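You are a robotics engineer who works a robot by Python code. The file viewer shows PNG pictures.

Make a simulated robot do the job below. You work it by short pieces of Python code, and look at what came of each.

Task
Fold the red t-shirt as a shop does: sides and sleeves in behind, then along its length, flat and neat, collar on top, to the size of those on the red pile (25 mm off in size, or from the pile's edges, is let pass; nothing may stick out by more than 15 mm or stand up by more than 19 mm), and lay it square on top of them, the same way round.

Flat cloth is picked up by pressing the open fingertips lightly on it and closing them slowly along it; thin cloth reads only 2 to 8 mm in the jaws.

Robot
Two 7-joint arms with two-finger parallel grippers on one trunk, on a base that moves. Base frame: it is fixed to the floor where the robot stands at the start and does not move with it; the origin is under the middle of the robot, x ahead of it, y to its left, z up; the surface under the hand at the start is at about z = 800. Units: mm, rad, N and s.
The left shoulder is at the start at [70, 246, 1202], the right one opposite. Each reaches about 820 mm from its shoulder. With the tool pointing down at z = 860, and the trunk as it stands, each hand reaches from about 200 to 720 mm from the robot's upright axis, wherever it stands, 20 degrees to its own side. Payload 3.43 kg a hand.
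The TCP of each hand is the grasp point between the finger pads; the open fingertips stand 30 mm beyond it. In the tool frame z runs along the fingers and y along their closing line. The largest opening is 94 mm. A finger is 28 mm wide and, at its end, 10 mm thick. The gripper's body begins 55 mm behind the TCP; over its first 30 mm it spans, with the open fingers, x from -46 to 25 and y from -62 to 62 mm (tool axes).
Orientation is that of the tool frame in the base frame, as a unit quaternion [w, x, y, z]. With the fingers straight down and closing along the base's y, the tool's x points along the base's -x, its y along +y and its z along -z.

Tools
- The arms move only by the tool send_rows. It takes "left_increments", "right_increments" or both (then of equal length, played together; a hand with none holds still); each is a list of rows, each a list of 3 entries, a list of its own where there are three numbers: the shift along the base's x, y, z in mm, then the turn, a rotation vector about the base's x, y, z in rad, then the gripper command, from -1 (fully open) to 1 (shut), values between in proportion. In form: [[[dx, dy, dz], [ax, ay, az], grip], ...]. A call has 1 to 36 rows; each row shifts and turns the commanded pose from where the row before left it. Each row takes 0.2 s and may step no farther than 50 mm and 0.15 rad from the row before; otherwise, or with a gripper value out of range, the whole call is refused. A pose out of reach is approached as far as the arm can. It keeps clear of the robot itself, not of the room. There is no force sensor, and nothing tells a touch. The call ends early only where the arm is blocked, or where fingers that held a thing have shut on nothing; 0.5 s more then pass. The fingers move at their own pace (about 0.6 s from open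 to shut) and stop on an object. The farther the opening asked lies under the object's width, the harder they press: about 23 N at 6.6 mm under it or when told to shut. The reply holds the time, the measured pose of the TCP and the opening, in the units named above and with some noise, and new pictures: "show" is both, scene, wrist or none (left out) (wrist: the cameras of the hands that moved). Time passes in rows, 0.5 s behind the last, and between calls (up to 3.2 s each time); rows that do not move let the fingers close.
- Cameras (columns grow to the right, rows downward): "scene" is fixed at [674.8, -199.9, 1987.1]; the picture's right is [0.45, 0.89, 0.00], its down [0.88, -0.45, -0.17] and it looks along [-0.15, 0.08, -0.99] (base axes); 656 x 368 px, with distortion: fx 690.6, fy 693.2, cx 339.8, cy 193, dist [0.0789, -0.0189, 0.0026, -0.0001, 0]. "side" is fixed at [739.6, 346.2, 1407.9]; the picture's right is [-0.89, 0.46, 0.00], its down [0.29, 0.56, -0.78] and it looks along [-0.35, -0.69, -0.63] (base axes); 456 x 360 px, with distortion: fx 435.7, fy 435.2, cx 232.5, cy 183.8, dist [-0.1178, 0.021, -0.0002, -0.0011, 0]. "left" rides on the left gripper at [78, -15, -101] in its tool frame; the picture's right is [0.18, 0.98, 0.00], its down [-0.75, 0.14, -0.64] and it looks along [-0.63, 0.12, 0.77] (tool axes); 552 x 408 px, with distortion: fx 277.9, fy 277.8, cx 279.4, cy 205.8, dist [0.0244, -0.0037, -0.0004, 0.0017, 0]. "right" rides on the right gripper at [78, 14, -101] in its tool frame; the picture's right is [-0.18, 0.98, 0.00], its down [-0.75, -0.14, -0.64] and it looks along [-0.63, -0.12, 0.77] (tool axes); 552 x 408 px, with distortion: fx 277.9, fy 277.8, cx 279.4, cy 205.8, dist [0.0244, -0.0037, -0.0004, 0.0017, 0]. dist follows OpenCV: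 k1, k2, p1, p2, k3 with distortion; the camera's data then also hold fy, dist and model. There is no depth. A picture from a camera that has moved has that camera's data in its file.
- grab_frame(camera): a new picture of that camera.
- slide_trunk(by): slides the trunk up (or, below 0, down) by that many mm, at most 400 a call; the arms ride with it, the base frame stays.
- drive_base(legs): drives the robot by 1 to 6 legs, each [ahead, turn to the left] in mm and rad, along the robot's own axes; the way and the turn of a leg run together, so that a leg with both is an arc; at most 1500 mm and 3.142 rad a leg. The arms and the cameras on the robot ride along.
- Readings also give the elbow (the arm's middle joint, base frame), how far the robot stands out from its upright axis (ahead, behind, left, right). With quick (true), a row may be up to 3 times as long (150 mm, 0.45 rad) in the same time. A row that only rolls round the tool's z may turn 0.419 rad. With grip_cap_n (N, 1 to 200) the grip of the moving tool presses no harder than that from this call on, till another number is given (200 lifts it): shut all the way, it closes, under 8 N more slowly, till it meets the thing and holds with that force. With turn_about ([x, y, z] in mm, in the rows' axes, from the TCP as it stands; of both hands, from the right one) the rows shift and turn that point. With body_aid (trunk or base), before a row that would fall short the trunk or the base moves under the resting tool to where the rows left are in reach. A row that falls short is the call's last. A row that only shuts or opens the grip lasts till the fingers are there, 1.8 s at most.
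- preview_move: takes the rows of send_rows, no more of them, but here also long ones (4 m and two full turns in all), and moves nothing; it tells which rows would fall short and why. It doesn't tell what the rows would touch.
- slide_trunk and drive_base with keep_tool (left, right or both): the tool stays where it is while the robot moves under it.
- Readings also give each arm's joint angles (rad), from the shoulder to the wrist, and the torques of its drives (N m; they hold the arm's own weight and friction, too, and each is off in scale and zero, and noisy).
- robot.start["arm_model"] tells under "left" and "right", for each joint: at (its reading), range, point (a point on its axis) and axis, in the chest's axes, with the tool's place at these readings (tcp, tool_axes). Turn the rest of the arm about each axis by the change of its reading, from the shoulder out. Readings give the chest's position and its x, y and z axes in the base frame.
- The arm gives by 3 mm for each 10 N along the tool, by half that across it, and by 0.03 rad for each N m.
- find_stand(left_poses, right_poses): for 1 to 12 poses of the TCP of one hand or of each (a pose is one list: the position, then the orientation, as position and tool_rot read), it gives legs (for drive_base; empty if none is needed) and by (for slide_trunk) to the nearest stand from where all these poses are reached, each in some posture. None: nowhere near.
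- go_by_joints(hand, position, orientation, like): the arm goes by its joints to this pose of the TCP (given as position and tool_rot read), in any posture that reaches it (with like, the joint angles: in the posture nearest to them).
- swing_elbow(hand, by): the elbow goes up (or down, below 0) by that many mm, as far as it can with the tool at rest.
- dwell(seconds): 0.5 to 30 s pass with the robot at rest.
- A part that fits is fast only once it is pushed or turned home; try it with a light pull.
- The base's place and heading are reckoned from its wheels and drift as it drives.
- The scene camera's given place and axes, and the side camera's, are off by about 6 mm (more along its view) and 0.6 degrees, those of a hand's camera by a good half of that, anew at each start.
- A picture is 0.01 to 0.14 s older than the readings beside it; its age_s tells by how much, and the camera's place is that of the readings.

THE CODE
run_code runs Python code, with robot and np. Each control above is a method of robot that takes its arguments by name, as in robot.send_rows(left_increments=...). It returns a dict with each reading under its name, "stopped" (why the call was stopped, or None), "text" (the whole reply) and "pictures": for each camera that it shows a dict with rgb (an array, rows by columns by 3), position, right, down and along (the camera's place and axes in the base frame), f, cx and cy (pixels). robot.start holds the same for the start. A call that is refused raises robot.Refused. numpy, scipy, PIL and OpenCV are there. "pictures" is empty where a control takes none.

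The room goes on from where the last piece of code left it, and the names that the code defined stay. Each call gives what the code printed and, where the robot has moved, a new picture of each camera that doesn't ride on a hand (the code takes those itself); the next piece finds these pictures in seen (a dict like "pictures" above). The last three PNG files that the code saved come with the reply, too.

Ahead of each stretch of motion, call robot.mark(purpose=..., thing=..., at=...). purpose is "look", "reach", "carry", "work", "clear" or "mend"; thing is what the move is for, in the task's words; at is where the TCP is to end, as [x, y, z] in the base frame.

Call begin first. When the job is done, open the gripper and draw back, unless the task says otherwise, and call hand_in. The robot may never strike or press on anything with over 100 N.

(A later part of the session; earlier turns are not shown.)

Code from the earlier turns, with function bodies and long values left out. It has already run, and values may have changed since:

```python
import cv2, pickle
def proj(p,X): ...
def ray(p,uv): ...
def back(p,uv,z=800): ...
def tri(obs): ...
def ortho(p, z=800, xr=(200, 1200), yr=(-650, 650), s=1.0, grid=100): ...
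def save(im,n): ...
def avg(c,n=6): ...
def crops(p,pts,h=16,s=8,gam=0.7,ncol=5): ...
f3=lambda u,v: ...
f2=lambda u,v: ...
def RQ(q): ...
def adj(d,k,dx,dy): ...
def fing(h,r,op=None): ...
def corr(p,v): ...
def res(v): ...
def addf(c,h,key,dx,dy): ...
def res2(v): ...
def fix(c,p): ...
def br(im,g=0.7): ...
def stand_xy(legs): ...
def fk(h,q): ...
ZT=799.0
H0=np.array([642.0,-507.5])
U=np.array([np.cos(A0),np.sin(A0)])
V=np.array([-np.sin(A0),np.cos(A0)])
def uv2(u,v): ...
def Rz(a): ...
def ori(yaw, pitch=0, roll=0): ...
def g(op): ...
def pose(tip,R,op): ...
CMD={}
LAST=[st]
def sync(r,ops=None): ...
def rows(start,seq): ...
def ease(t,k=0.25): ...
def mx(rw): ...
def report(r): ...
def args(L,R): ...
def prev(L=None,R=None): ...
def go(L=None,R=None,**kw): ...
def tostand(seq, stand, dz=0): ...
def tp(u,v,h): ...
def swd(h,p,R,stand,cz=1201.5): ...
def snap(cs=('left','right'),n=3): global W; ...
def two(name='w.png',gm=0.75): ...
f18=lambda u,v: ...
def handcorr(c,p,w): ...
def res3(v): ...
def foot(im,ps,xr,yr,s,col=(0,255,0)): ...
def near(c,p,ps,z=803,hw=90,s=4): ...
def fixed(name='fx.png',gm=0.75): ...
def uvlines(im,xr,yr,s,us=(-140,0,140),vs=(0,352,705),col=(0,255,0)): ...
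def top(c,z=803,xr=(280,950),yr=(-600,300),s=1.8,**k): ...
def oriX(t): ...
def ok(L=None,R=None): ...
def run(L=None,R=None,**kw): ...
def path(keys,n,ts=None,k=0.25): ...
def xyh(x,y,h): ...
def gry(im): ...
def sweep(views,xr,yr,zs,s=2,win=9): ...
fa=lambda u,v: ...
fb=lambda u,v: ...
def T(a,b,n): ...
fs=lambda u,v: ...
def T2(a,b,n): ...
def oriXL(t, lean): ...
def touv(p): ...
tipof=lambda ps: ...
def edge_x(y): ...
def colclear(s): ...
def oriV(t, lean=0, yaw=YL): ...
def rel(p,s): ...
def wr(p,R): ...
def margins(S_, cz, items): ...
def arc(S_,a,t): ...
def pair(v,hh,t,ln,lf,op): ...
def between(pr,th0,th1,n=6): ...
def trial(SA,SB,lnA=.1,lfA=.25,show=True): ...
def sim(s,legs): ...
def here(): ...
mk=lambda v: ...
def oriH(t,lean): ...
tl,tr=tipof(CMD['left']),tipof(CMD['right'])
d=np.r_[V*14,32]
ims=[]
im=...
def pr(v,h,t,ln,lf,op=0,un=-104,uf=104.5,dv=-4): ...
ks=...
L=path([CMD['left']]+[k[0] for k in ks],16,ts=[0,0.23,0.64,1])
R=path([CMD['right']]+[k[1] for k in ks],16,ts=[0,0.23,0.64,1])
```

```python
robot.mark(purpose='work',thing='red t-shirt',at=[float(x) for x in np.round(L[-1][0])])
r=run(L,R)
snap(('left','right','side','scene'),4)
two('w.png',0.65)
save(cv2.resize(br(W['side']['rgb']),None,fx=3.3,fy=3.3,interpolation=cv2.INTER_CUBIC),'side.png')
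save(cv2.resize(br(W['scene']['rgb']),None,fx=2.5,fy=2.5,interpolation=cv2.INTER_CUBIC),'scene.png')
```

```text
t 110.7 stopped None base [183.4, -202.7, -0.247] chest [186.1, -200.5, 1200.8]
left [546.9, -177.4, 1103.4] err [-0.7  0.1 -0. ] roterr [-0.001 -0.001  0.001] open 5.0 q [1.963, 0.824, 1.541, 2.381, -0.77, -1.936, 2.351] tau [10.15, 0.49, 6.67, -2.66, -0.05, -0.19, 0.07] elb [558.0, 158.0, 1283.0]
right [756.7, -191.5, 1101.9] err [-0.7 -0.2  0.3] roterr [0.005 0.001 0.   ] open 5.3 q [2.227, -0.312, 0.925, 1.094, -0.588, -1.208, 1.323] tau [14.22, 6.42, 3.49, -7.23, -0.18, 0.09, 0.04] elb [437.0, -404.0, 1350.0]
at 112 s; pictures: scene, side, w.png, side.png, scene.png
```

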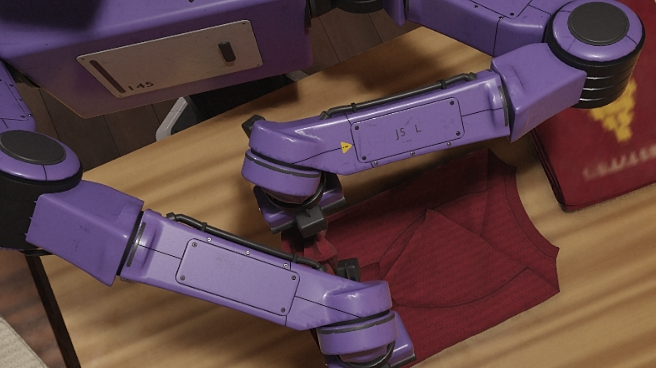

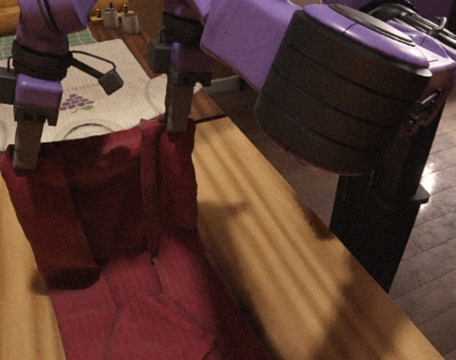

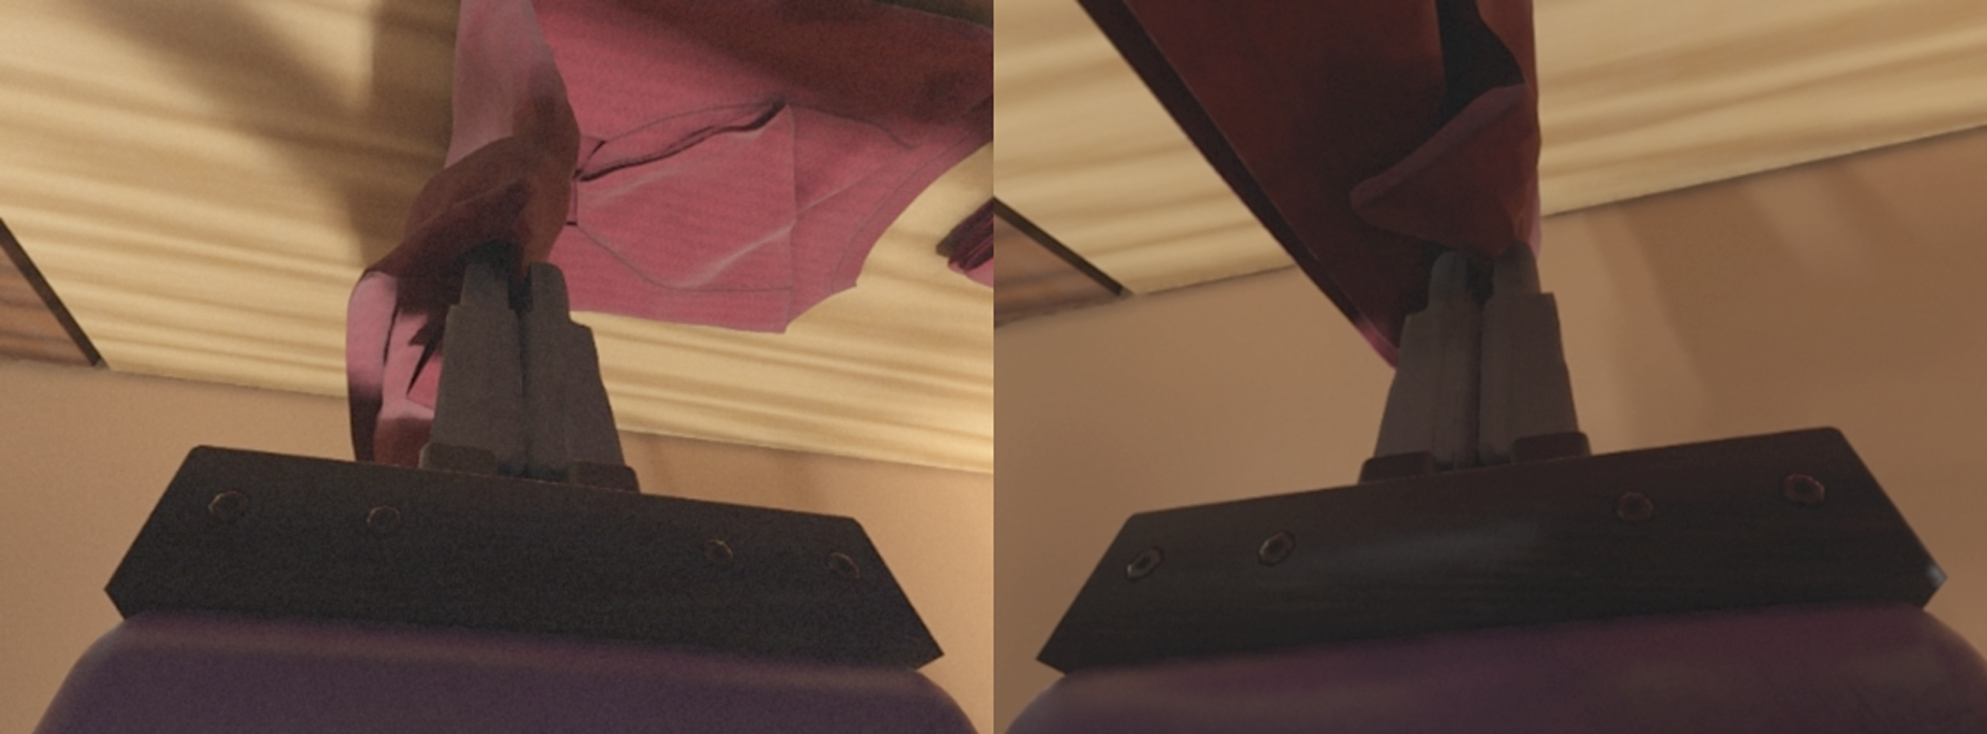

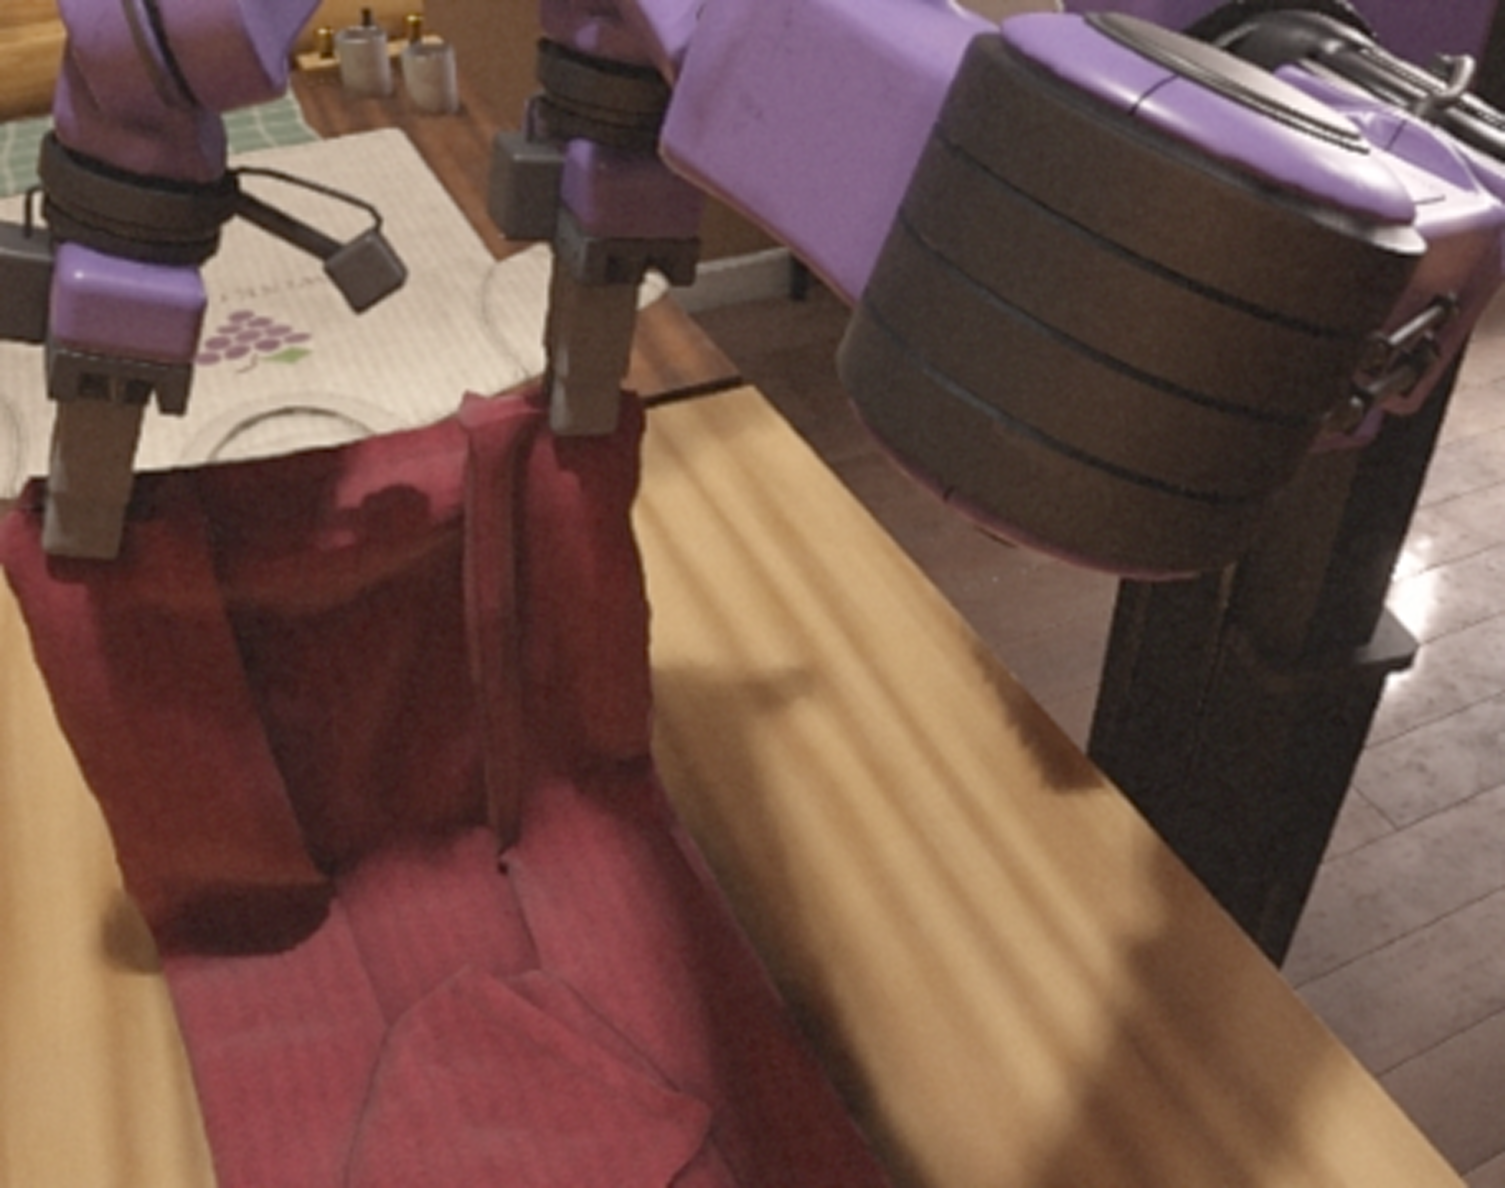

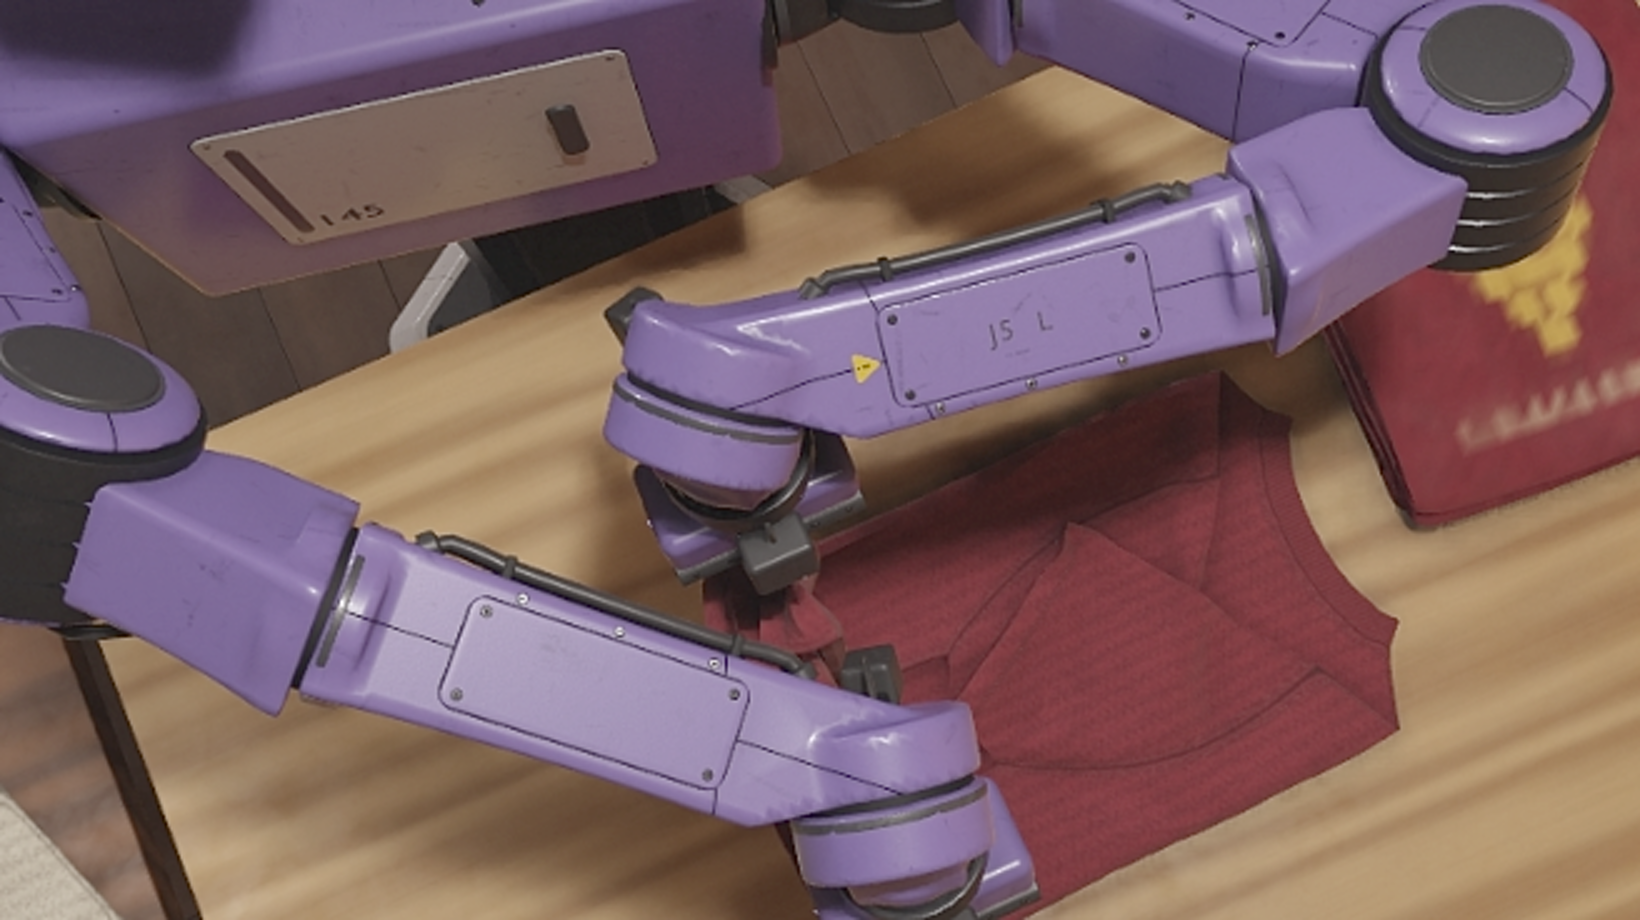

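```python
ks=[pr(420,218,-0.1,0.2,0.4,un=-103,uf=113),pr(520,128,-0.22,0.2,0.4,un=-102,uf=114),pr(612,34,-0.4,0.2,0.4,un=-101,uf=115)]
L=path([CMD['left']]+[k[0] for k in ks],14,ts=[0,0.3,0.65,1])
R=path([CMD['right']]+[k[1] for k in ks],14,ts=[0,0.3,0.65,1])
prev(L,R)
for th in (0.5,0.7,0.85,1.0):
    st=here().copy(); st[2]=th
    print(th,colclear(st),[round(swd('left',*p[:2],st)) for p in (L[0],L[4],L[8],L[-1])],[round(swd('right',*p[:2],st)) for p in (R[0],R[4],R[8],R[-1])])
    for t in (-0.4,-0.7):
        e=pr(640,25,t,0.2,0.4,un=-101,uf=115); print('   end',t,round(swd('left',*e[0][:2],st)),round(swd('right',*e[1][:2],st)))
```

```text
{'left_increments': (np.float64(37.9), np.float64(0.048)), 'right_increments': (np.float64(37.8), np.float64(0.048))} left hand would fall short: row 4, 5, 6, 7, 8, 9, 10, 11, 12, 13 (row 4: joint 4 at its end (1 is at the shoulder); short by 31.0 mm and 0.035 rad; another posture of the arm reaches the last pose; with body_aid the robot looks for a place from which the rows are in reach)
right hand would fall short: row 4, 5, 6, 7, 8, 9, 10, 11, 12, 13, 14 (row 4: joint 2 at its end (1 is at the shoulder); short by 23.0 mm and 0.017 rad; no clear posture reaches the last pose from here; with body_aid the robot looks for a place from which the rows are in reach)
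0.5 65.53195937707568 [447, 402, 403, 460] [384, 453, 567, 681]
   end -0.4 474 708
   end -0.7 512 761
0.7 39.335562363029794 [482, 445, 452, 508] [337, 402, 516, 633]
   end -0.4 521 659
   end -0.7 558 713
0.85 20.861978176942415 [506, 475, 488, 543] [306, 366, 479, 596]
   end -0.4 557 623
   end -0.7 594 677
1.0 3.857721390866857 [526, 503, 521, 579] [279, 332, 443, 560]
   end -0.4 593 587
   end -0.7 629 641
at 112 s; pictures: scene, side
```

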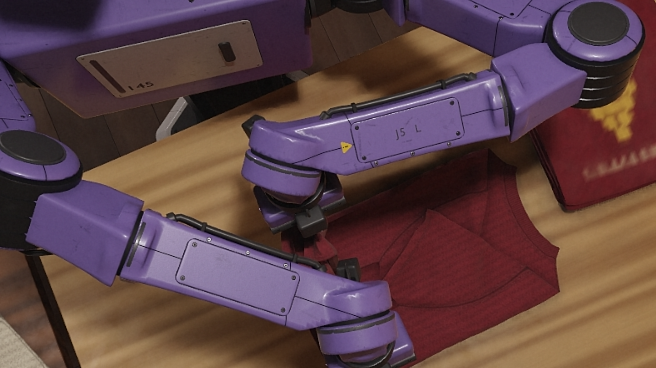

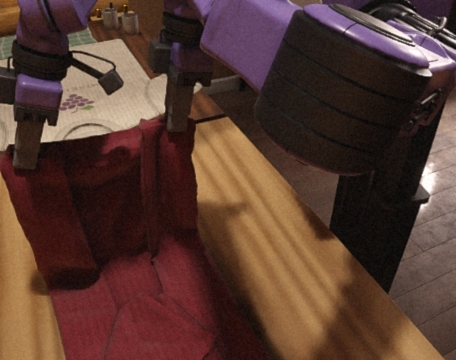

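```python
def plane_hit(p,uv,n,d0):
    d=ray(p,np.array([uv],float))[0]; t=(d0-n@p['position'])/(n@d); return p['position']+t*d
U3=np.r_[U,0]; V3=np.r_[V,0]; H3=np.r_[H0,ZT]
def uvh(X): return np.round([ (X-H3)@U3,(X-H3)@V3,X[2]-ZT],1)
# hem edge rays
pts={'side':[(200/3.3,466/3.3),(300/3.3,452/3.3),(400/3.3,430/3.3)],'right':[((1085-994)/1.8,2/1.8),((1240-994)/1.8,190/1.8),((1360-994)/1.8,330/1.8)],'left':[(348/1.8,330/1.8),(352/1.8,440/1.8)]}
for c in pts:
    for uv in pts[c]:
        print(c,[uvh(plane_hit(W[c],uv,np.array([0,0,1.]),ZT+h)).tolist() for h in (240,260,280,300)])
im=np.hstack([cv2.resize(br(W['left']['rgb'][0:280,160:380],0.5),None,fx=3.6,fy=3.6,interpolation=cv2.INTER_CUBIC),cv2.resize(br(W['right']['rgb'][0:280,40:330],0.5),None,fx=3.6,fy=3.6,interpolation=cv2.INTER_CUBIC)])
save(im,'z.png')
save(cv2.resize(br(W['side']['rgb'][90:330,0:240],0.5),None,fx=5,fy=5,interpolation=cv2.INTER_CUBIC),'side.png')
```

```text
side [[58.6, 233.3, 240.0], [58.4, 267.4, 260.0], [58.1, 301.6, 280.0], [57.9, 335.7, 300.0]]
side [[12.1, 242.5, 240.0], [14.4, 276.1, 260.0], [16.7, 309.8, 280.0], [18.9, 343.4, 300.0]]
side [[-36.8, 244.2, 240.0], [-31.8, 277.8, 260.0], [-26.9, 311.3, 280.0], [-22.0, 344.9, 300.0]]
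right [[35.6, 250.3, 240.0], [28.6, 264.2, 260.0], [21.7, 278.2, 280.0], [14.8, 292.2, 300.0]]
right [[87.1, 249.1, 240.0], [72.0, 263.2, 260.0], [56.8, 277.4, 280.0], [41.6, 291.5, 300.0]]
right [[170.4, 249.2, 240.0], [141.9, 263.3, 260.0], [113.5, 277.4, 280.0], [85.0, 291.6, 300.0]]
left [[-39.5, 266.5, 240.0], [-62.4, 272.8, 260.0], [-85.3, 279.1, 280.0], [-108.2, 285.5, 300.0]]
left [[56.8, 260.6, 240.0], [20.8, 267.7, 260.0], [-15.1, 274.9, 280.0], [-51.1, 282.0, 300.0]]
at 112 s; pictures: z.png, side.png
```

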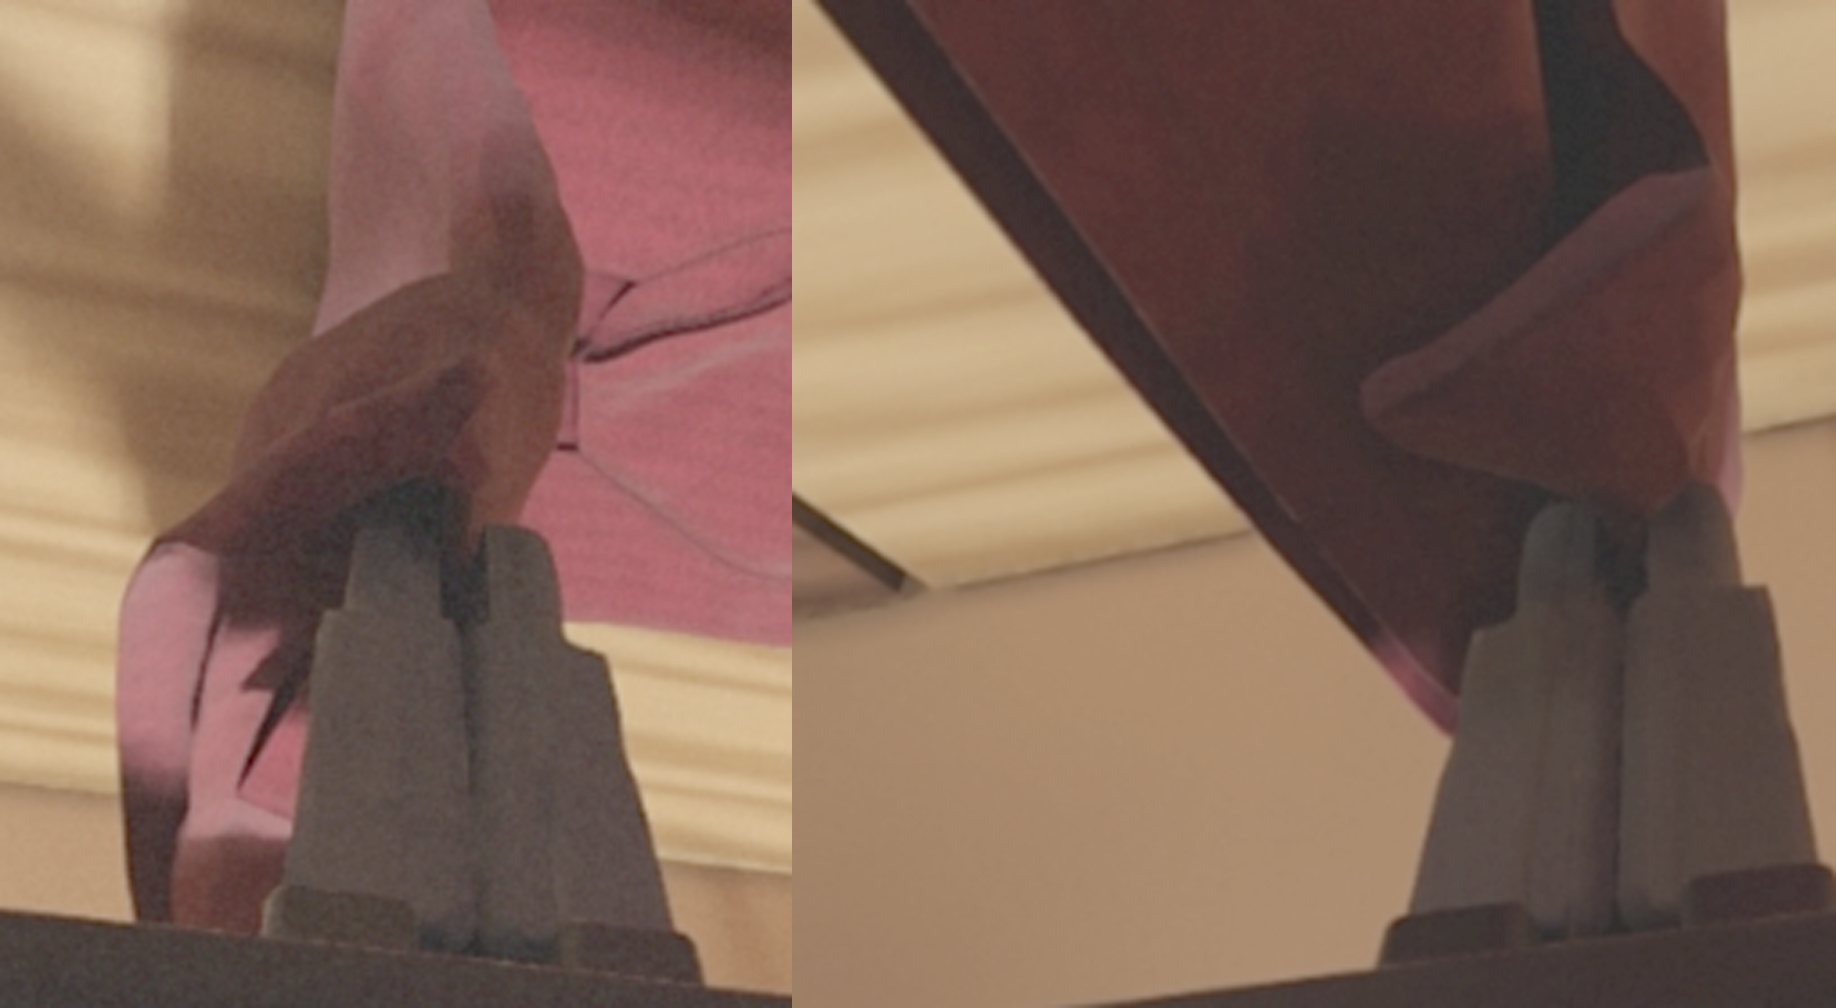

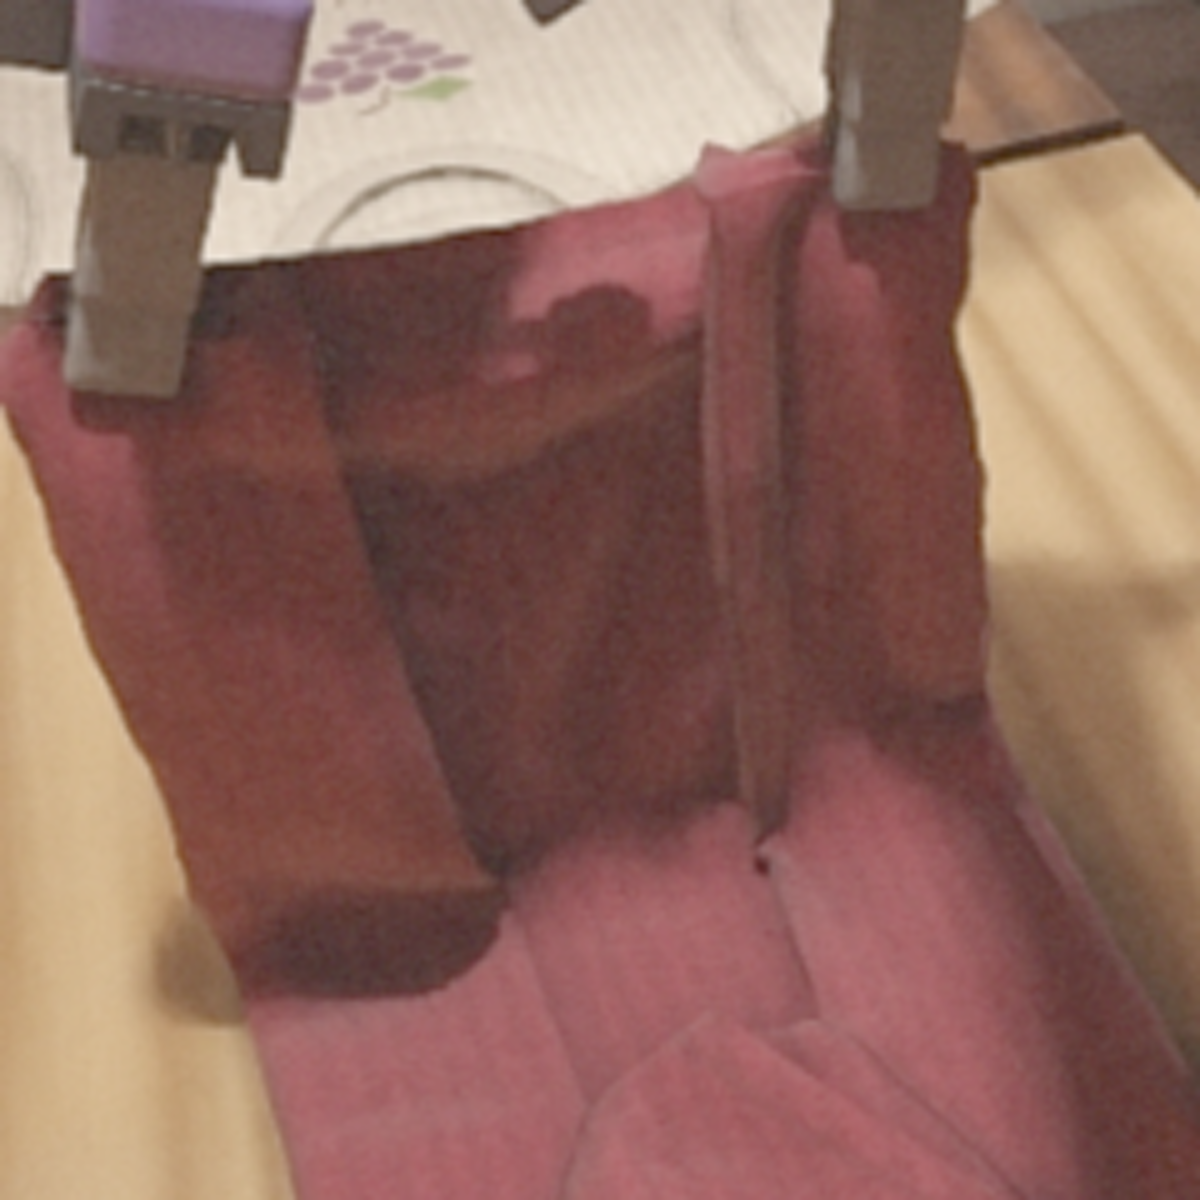

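```python
ks=[pr(425,218,-0.15,0.2,0.4,un=-103,uf=113,dv=0),pr(528,130,-0.27,0.2,0.4,un=-102,uf=114,dv=4),pr(622,34,-0.33,0.2,0.4,un=-101,uf=115,dv=6)]
L=path([CMD['left']]+[k[0] for k in ks],14,ts=[0,0.3,0.65,1])
R=path([CMD['right']]+[k[1] for k in ks],14,ts=[0,0.3,0.65,1])
st=here().copy(); st[2]=0.83
pre=[]
for th in np.linspace(here()[2],0.83,11)[1:]:
    s=st.copy(); s[2]=th; pre.append((tostand([CMD['left']],s)[0],tostand([CMD['right']],s)[0]))
e=pr(645,28,-0.33,0.2,0.4,un=-101,uf=115,dv=6)
prev([p[0] for p in pre]+tostand(L+[e[0]],st),[p[1] for p in pre]+tostand(R+[e[1]],st))
print(swd('right',*e[1][:2],st),colclear(st))
```

```text
{'left_increments': (np.float64(39.0), np.float64(0.108)), 'right_increments': (np.float64(61.5), np.float64(0.108))} left hand would fall short: row 10 (row 10: the arm would meet the robot's body; short by 5.0 mm and 0.017 rad; another posture of the arm reaches the last pose; with body_aid the robot looks for a place from which the rows are in reach)
626.7570854872312 23.248986872242483
at 112 s; pictures: scene, side
```

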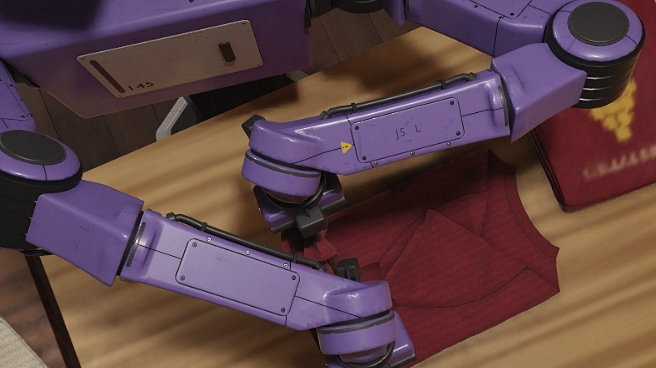

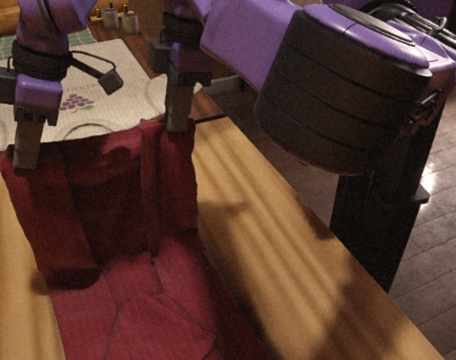

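```python
print(LAST[-1]['clock'],np.round(CMD['left'][0]),np.round(CMD['right'][0]))
k0=pr(362,258,-0.05,0.2,0.4,un=-104,uf=112,dv=-2)
L0=path([CMD['left'],k0[0]],3); R0_=path([CMD['right'],k0[1]],3)
ks=[pr(432,212,-0.15,0.2,0.4,un=-103,uf=113,dv=0),pr(528,130,-0.25,0.2,0.4,un=-102,uf=114,dv=4),pr(622,34,-0.28,0.2,0.4,un=-101,uf=115,dv=6)]
L=path([k0[0]]+[k[0] for k in ks],13,ts=[0,0.24,0.62,1])
R=path([k0[1]]+[k[1] for k in ks],13,ts=[0,0.24,0.62,1])
for hd in (0.8,0.85):
    st=here().copy(); st[2]=hd
    pre=[]
    for th in np.linspace(here()[2],hd,11)[1:]:
        s=st.copy(); s[2]=th; pre.append((tostand([k0[0]],s)[0],tostand([k0[1]],s)[0]))
    e=pr(645,28,-0.28,0.2,0.4,un=-101,uf=115,dv=6)
    prev(L0+[p[0] for p in pre]+tostand(L+[e[0]],st),R0_+[p[1] for p in pre]+tostand(R+[e[1]],st))
    print(swd('right',*e[1][:2],st),colclear(st))
```

```text
110.7 [ 548. -177. 1103.] [ 757. -191. 1102.]
{'left_increments': (np.float64(38.6), np.float64(0.105)), 'right_increments': (np.float64(60.2), np.float64(0.105))} every row is in reach
624.9386067399563 26.876476464644043
{'left_increments': (np.float64(40.4), np.float64(0.11)), 'right_increments': (np.float64(63.1), np.float64(0.11))} every row is in reach
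612.7052859230259 20.861978176942415
at 112 s; pictures: scene, side
```

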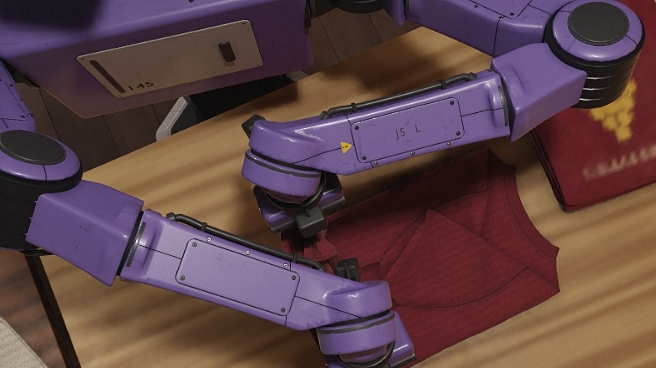

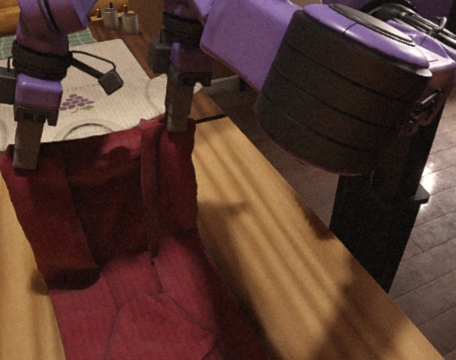

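```python
robot.mark(purpose='work',thing='red t-shirt',at=[float(x) for x in np.round(L0[-1][0])])
r=run(L0,R0_)
r=robot.drive_base(legs=[[0,0.84-here()[2]]],keep_tool='both')
LAST.append(r); report(r); print(r['text'][:300] if r['stopped'] else '')
sync(r)
print(colclear(here()))
snap(('left','right','side','scene'),4)
two('w.png',0.65)
save(cv2.resize(br(W['side']['rgb']),None,fx=3.3,fy=3.3,interpolation=cv2.INTER_CUBIC),'side.png')
save(cv2.resize(br(W['scene']['rgb']),None,fx=2.5,fy=2.5,interpolation=cv2.INTER_CUBIC),'scene.png')
```

```text
t 113.6 stopped None base [183.4, -202.7, -0.247] chest [186.0, -200.6, 1201.1]
left [548.3, -138.5, 1086.7] err [-1.1  0.6  0.3] roterr [ 0.003 -0.001 -0.   ] open 5.0 q [1.89, 1.038, 1.557, 2.501, -0.855, -1.904, 2.255] tau [8.26, -0.5, 6.15, -2.47, -0.16, -0.13, 0.05] elb [531.0, 208.0, 1255.0]
right [758.7, -150.5, 1084.9] err [-0.6  0.5  0.3] roterr [-0.004  0.001  0.001] open 5.3 q [1.843, -0.363, 1.379, 0.876, -1.079, -1.63, 1.555] tau [15.01, 2.75, 5.43, -3.27, -0.28, -0.05, -0.01] elb [470.0, -393.0, 1266.0]
t 123.3 stopped None base [185.1, -202.4, 0.862] chest [186.0, -201.0, 1200.7]
left [547.5, -130.7, 1086.5] err [-1.9  8.4  0.1] roterr [ 0.004 -0.     0.028] open 5.0 q [1.679, -0.295, 1.707, 1.546, -1.023, -1.841, 1.527] tau [9.92, 2.33, 8.61, -0.45, -0.16, 0.13, 0.0] elb [303.0, 142.0, 1234.0]
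right [757.4, -137.8, 1084.7] err [-1.9 13.2  0.1] roterr [-0.001 -0.001  0.026] open 5.3 q [2.431, 1.475, 0.878, 2.241, -1.068, -2.147, 2.34] tau [8.45, -6.94, 7.19, -0.65, -0.35, -0.39, 0.06] elb [666.0, -458.0, 1227.0]

19.51827366287293
at 123 s; pictures: scene, side, w.png, side.png, scene.png
```

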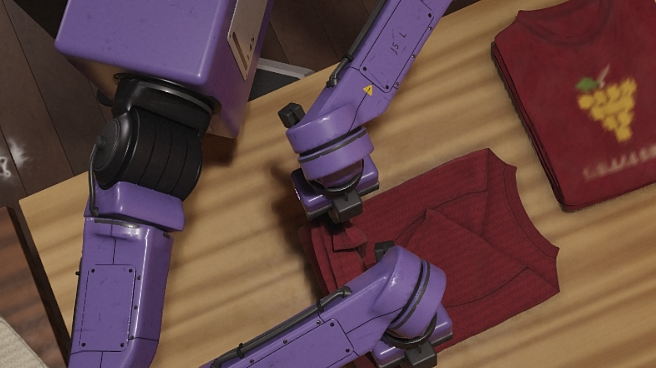

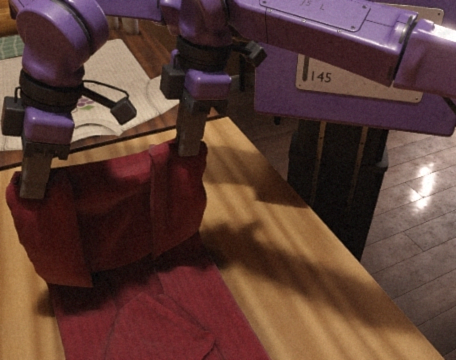

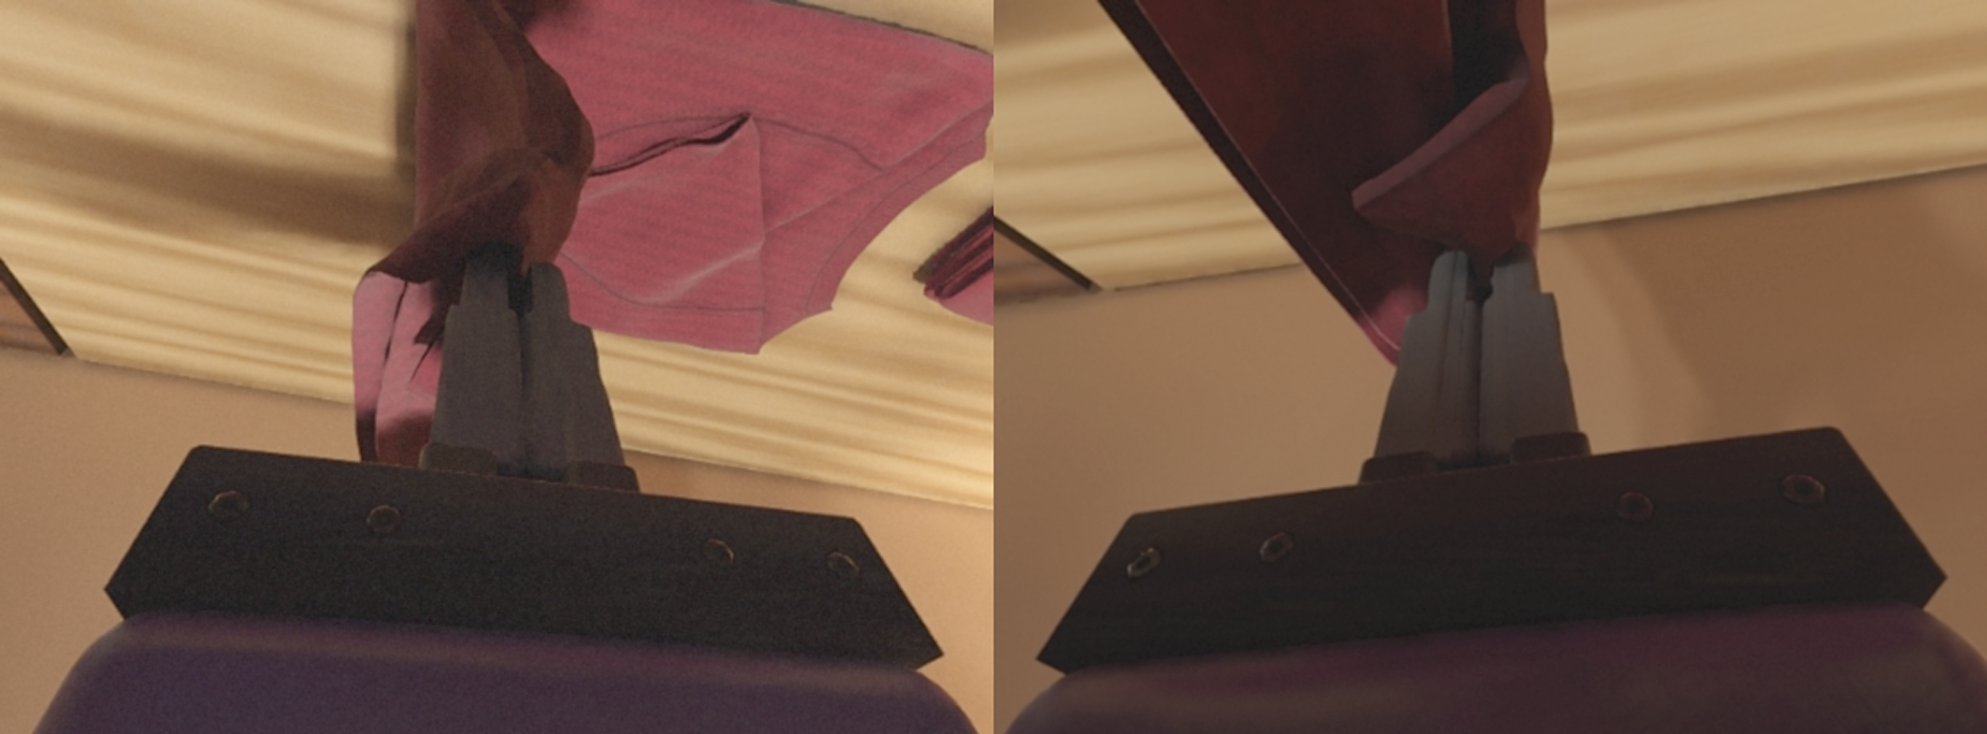

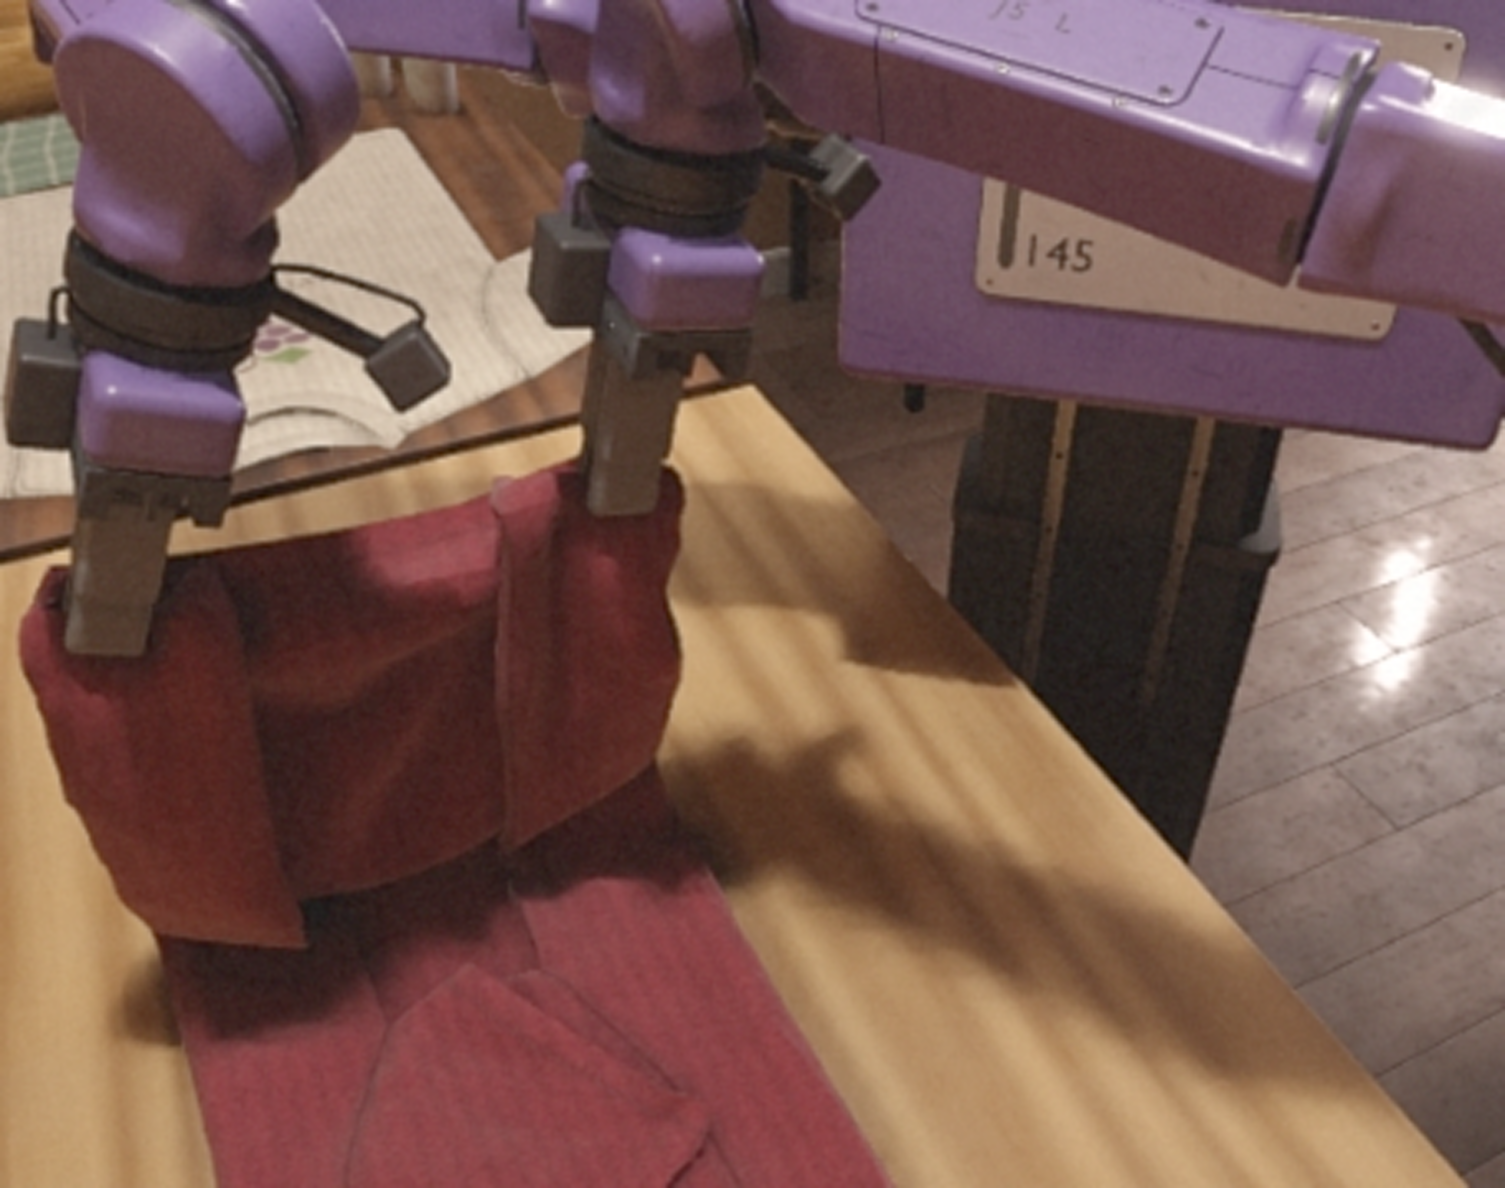

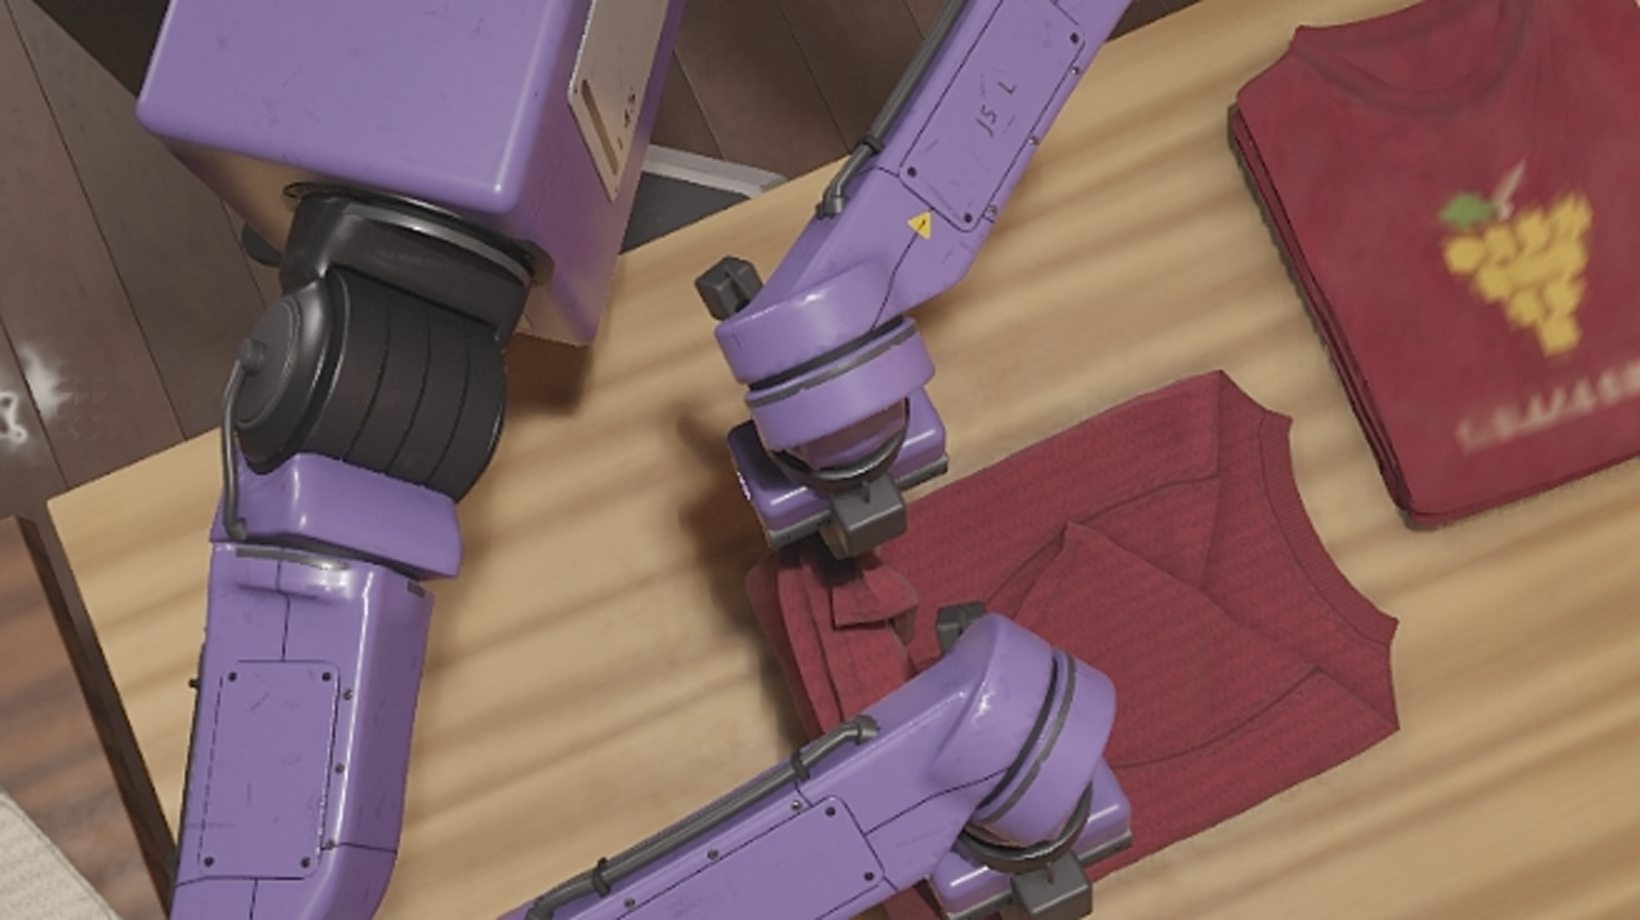

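```python
r=LAST[-1]
im=cv2.resize(br(W['side']['rgb'],0.55),None,fx=4,fy=4,interpolation=cv2.INTER_CUBIC)
for h in('left','right'):
    for k,X in fing(h,r).items():
        if k[1]==1 and k[2]==10:
            q=(proj(W['side'],X)+0.5)*4-0.5; cv2.circle(im,(int(q[0]),int(q[1])),3,(0,255,0),-1)
save(im[400:1000,0:1000],'side.png')
save(np.hstack([br(ortho(W[c],803,(480,880),(-150,300),2,50)) for c in('left','scene')]),'o.png')
```

```text
at 123 s; pictures: side.png, o.png
```

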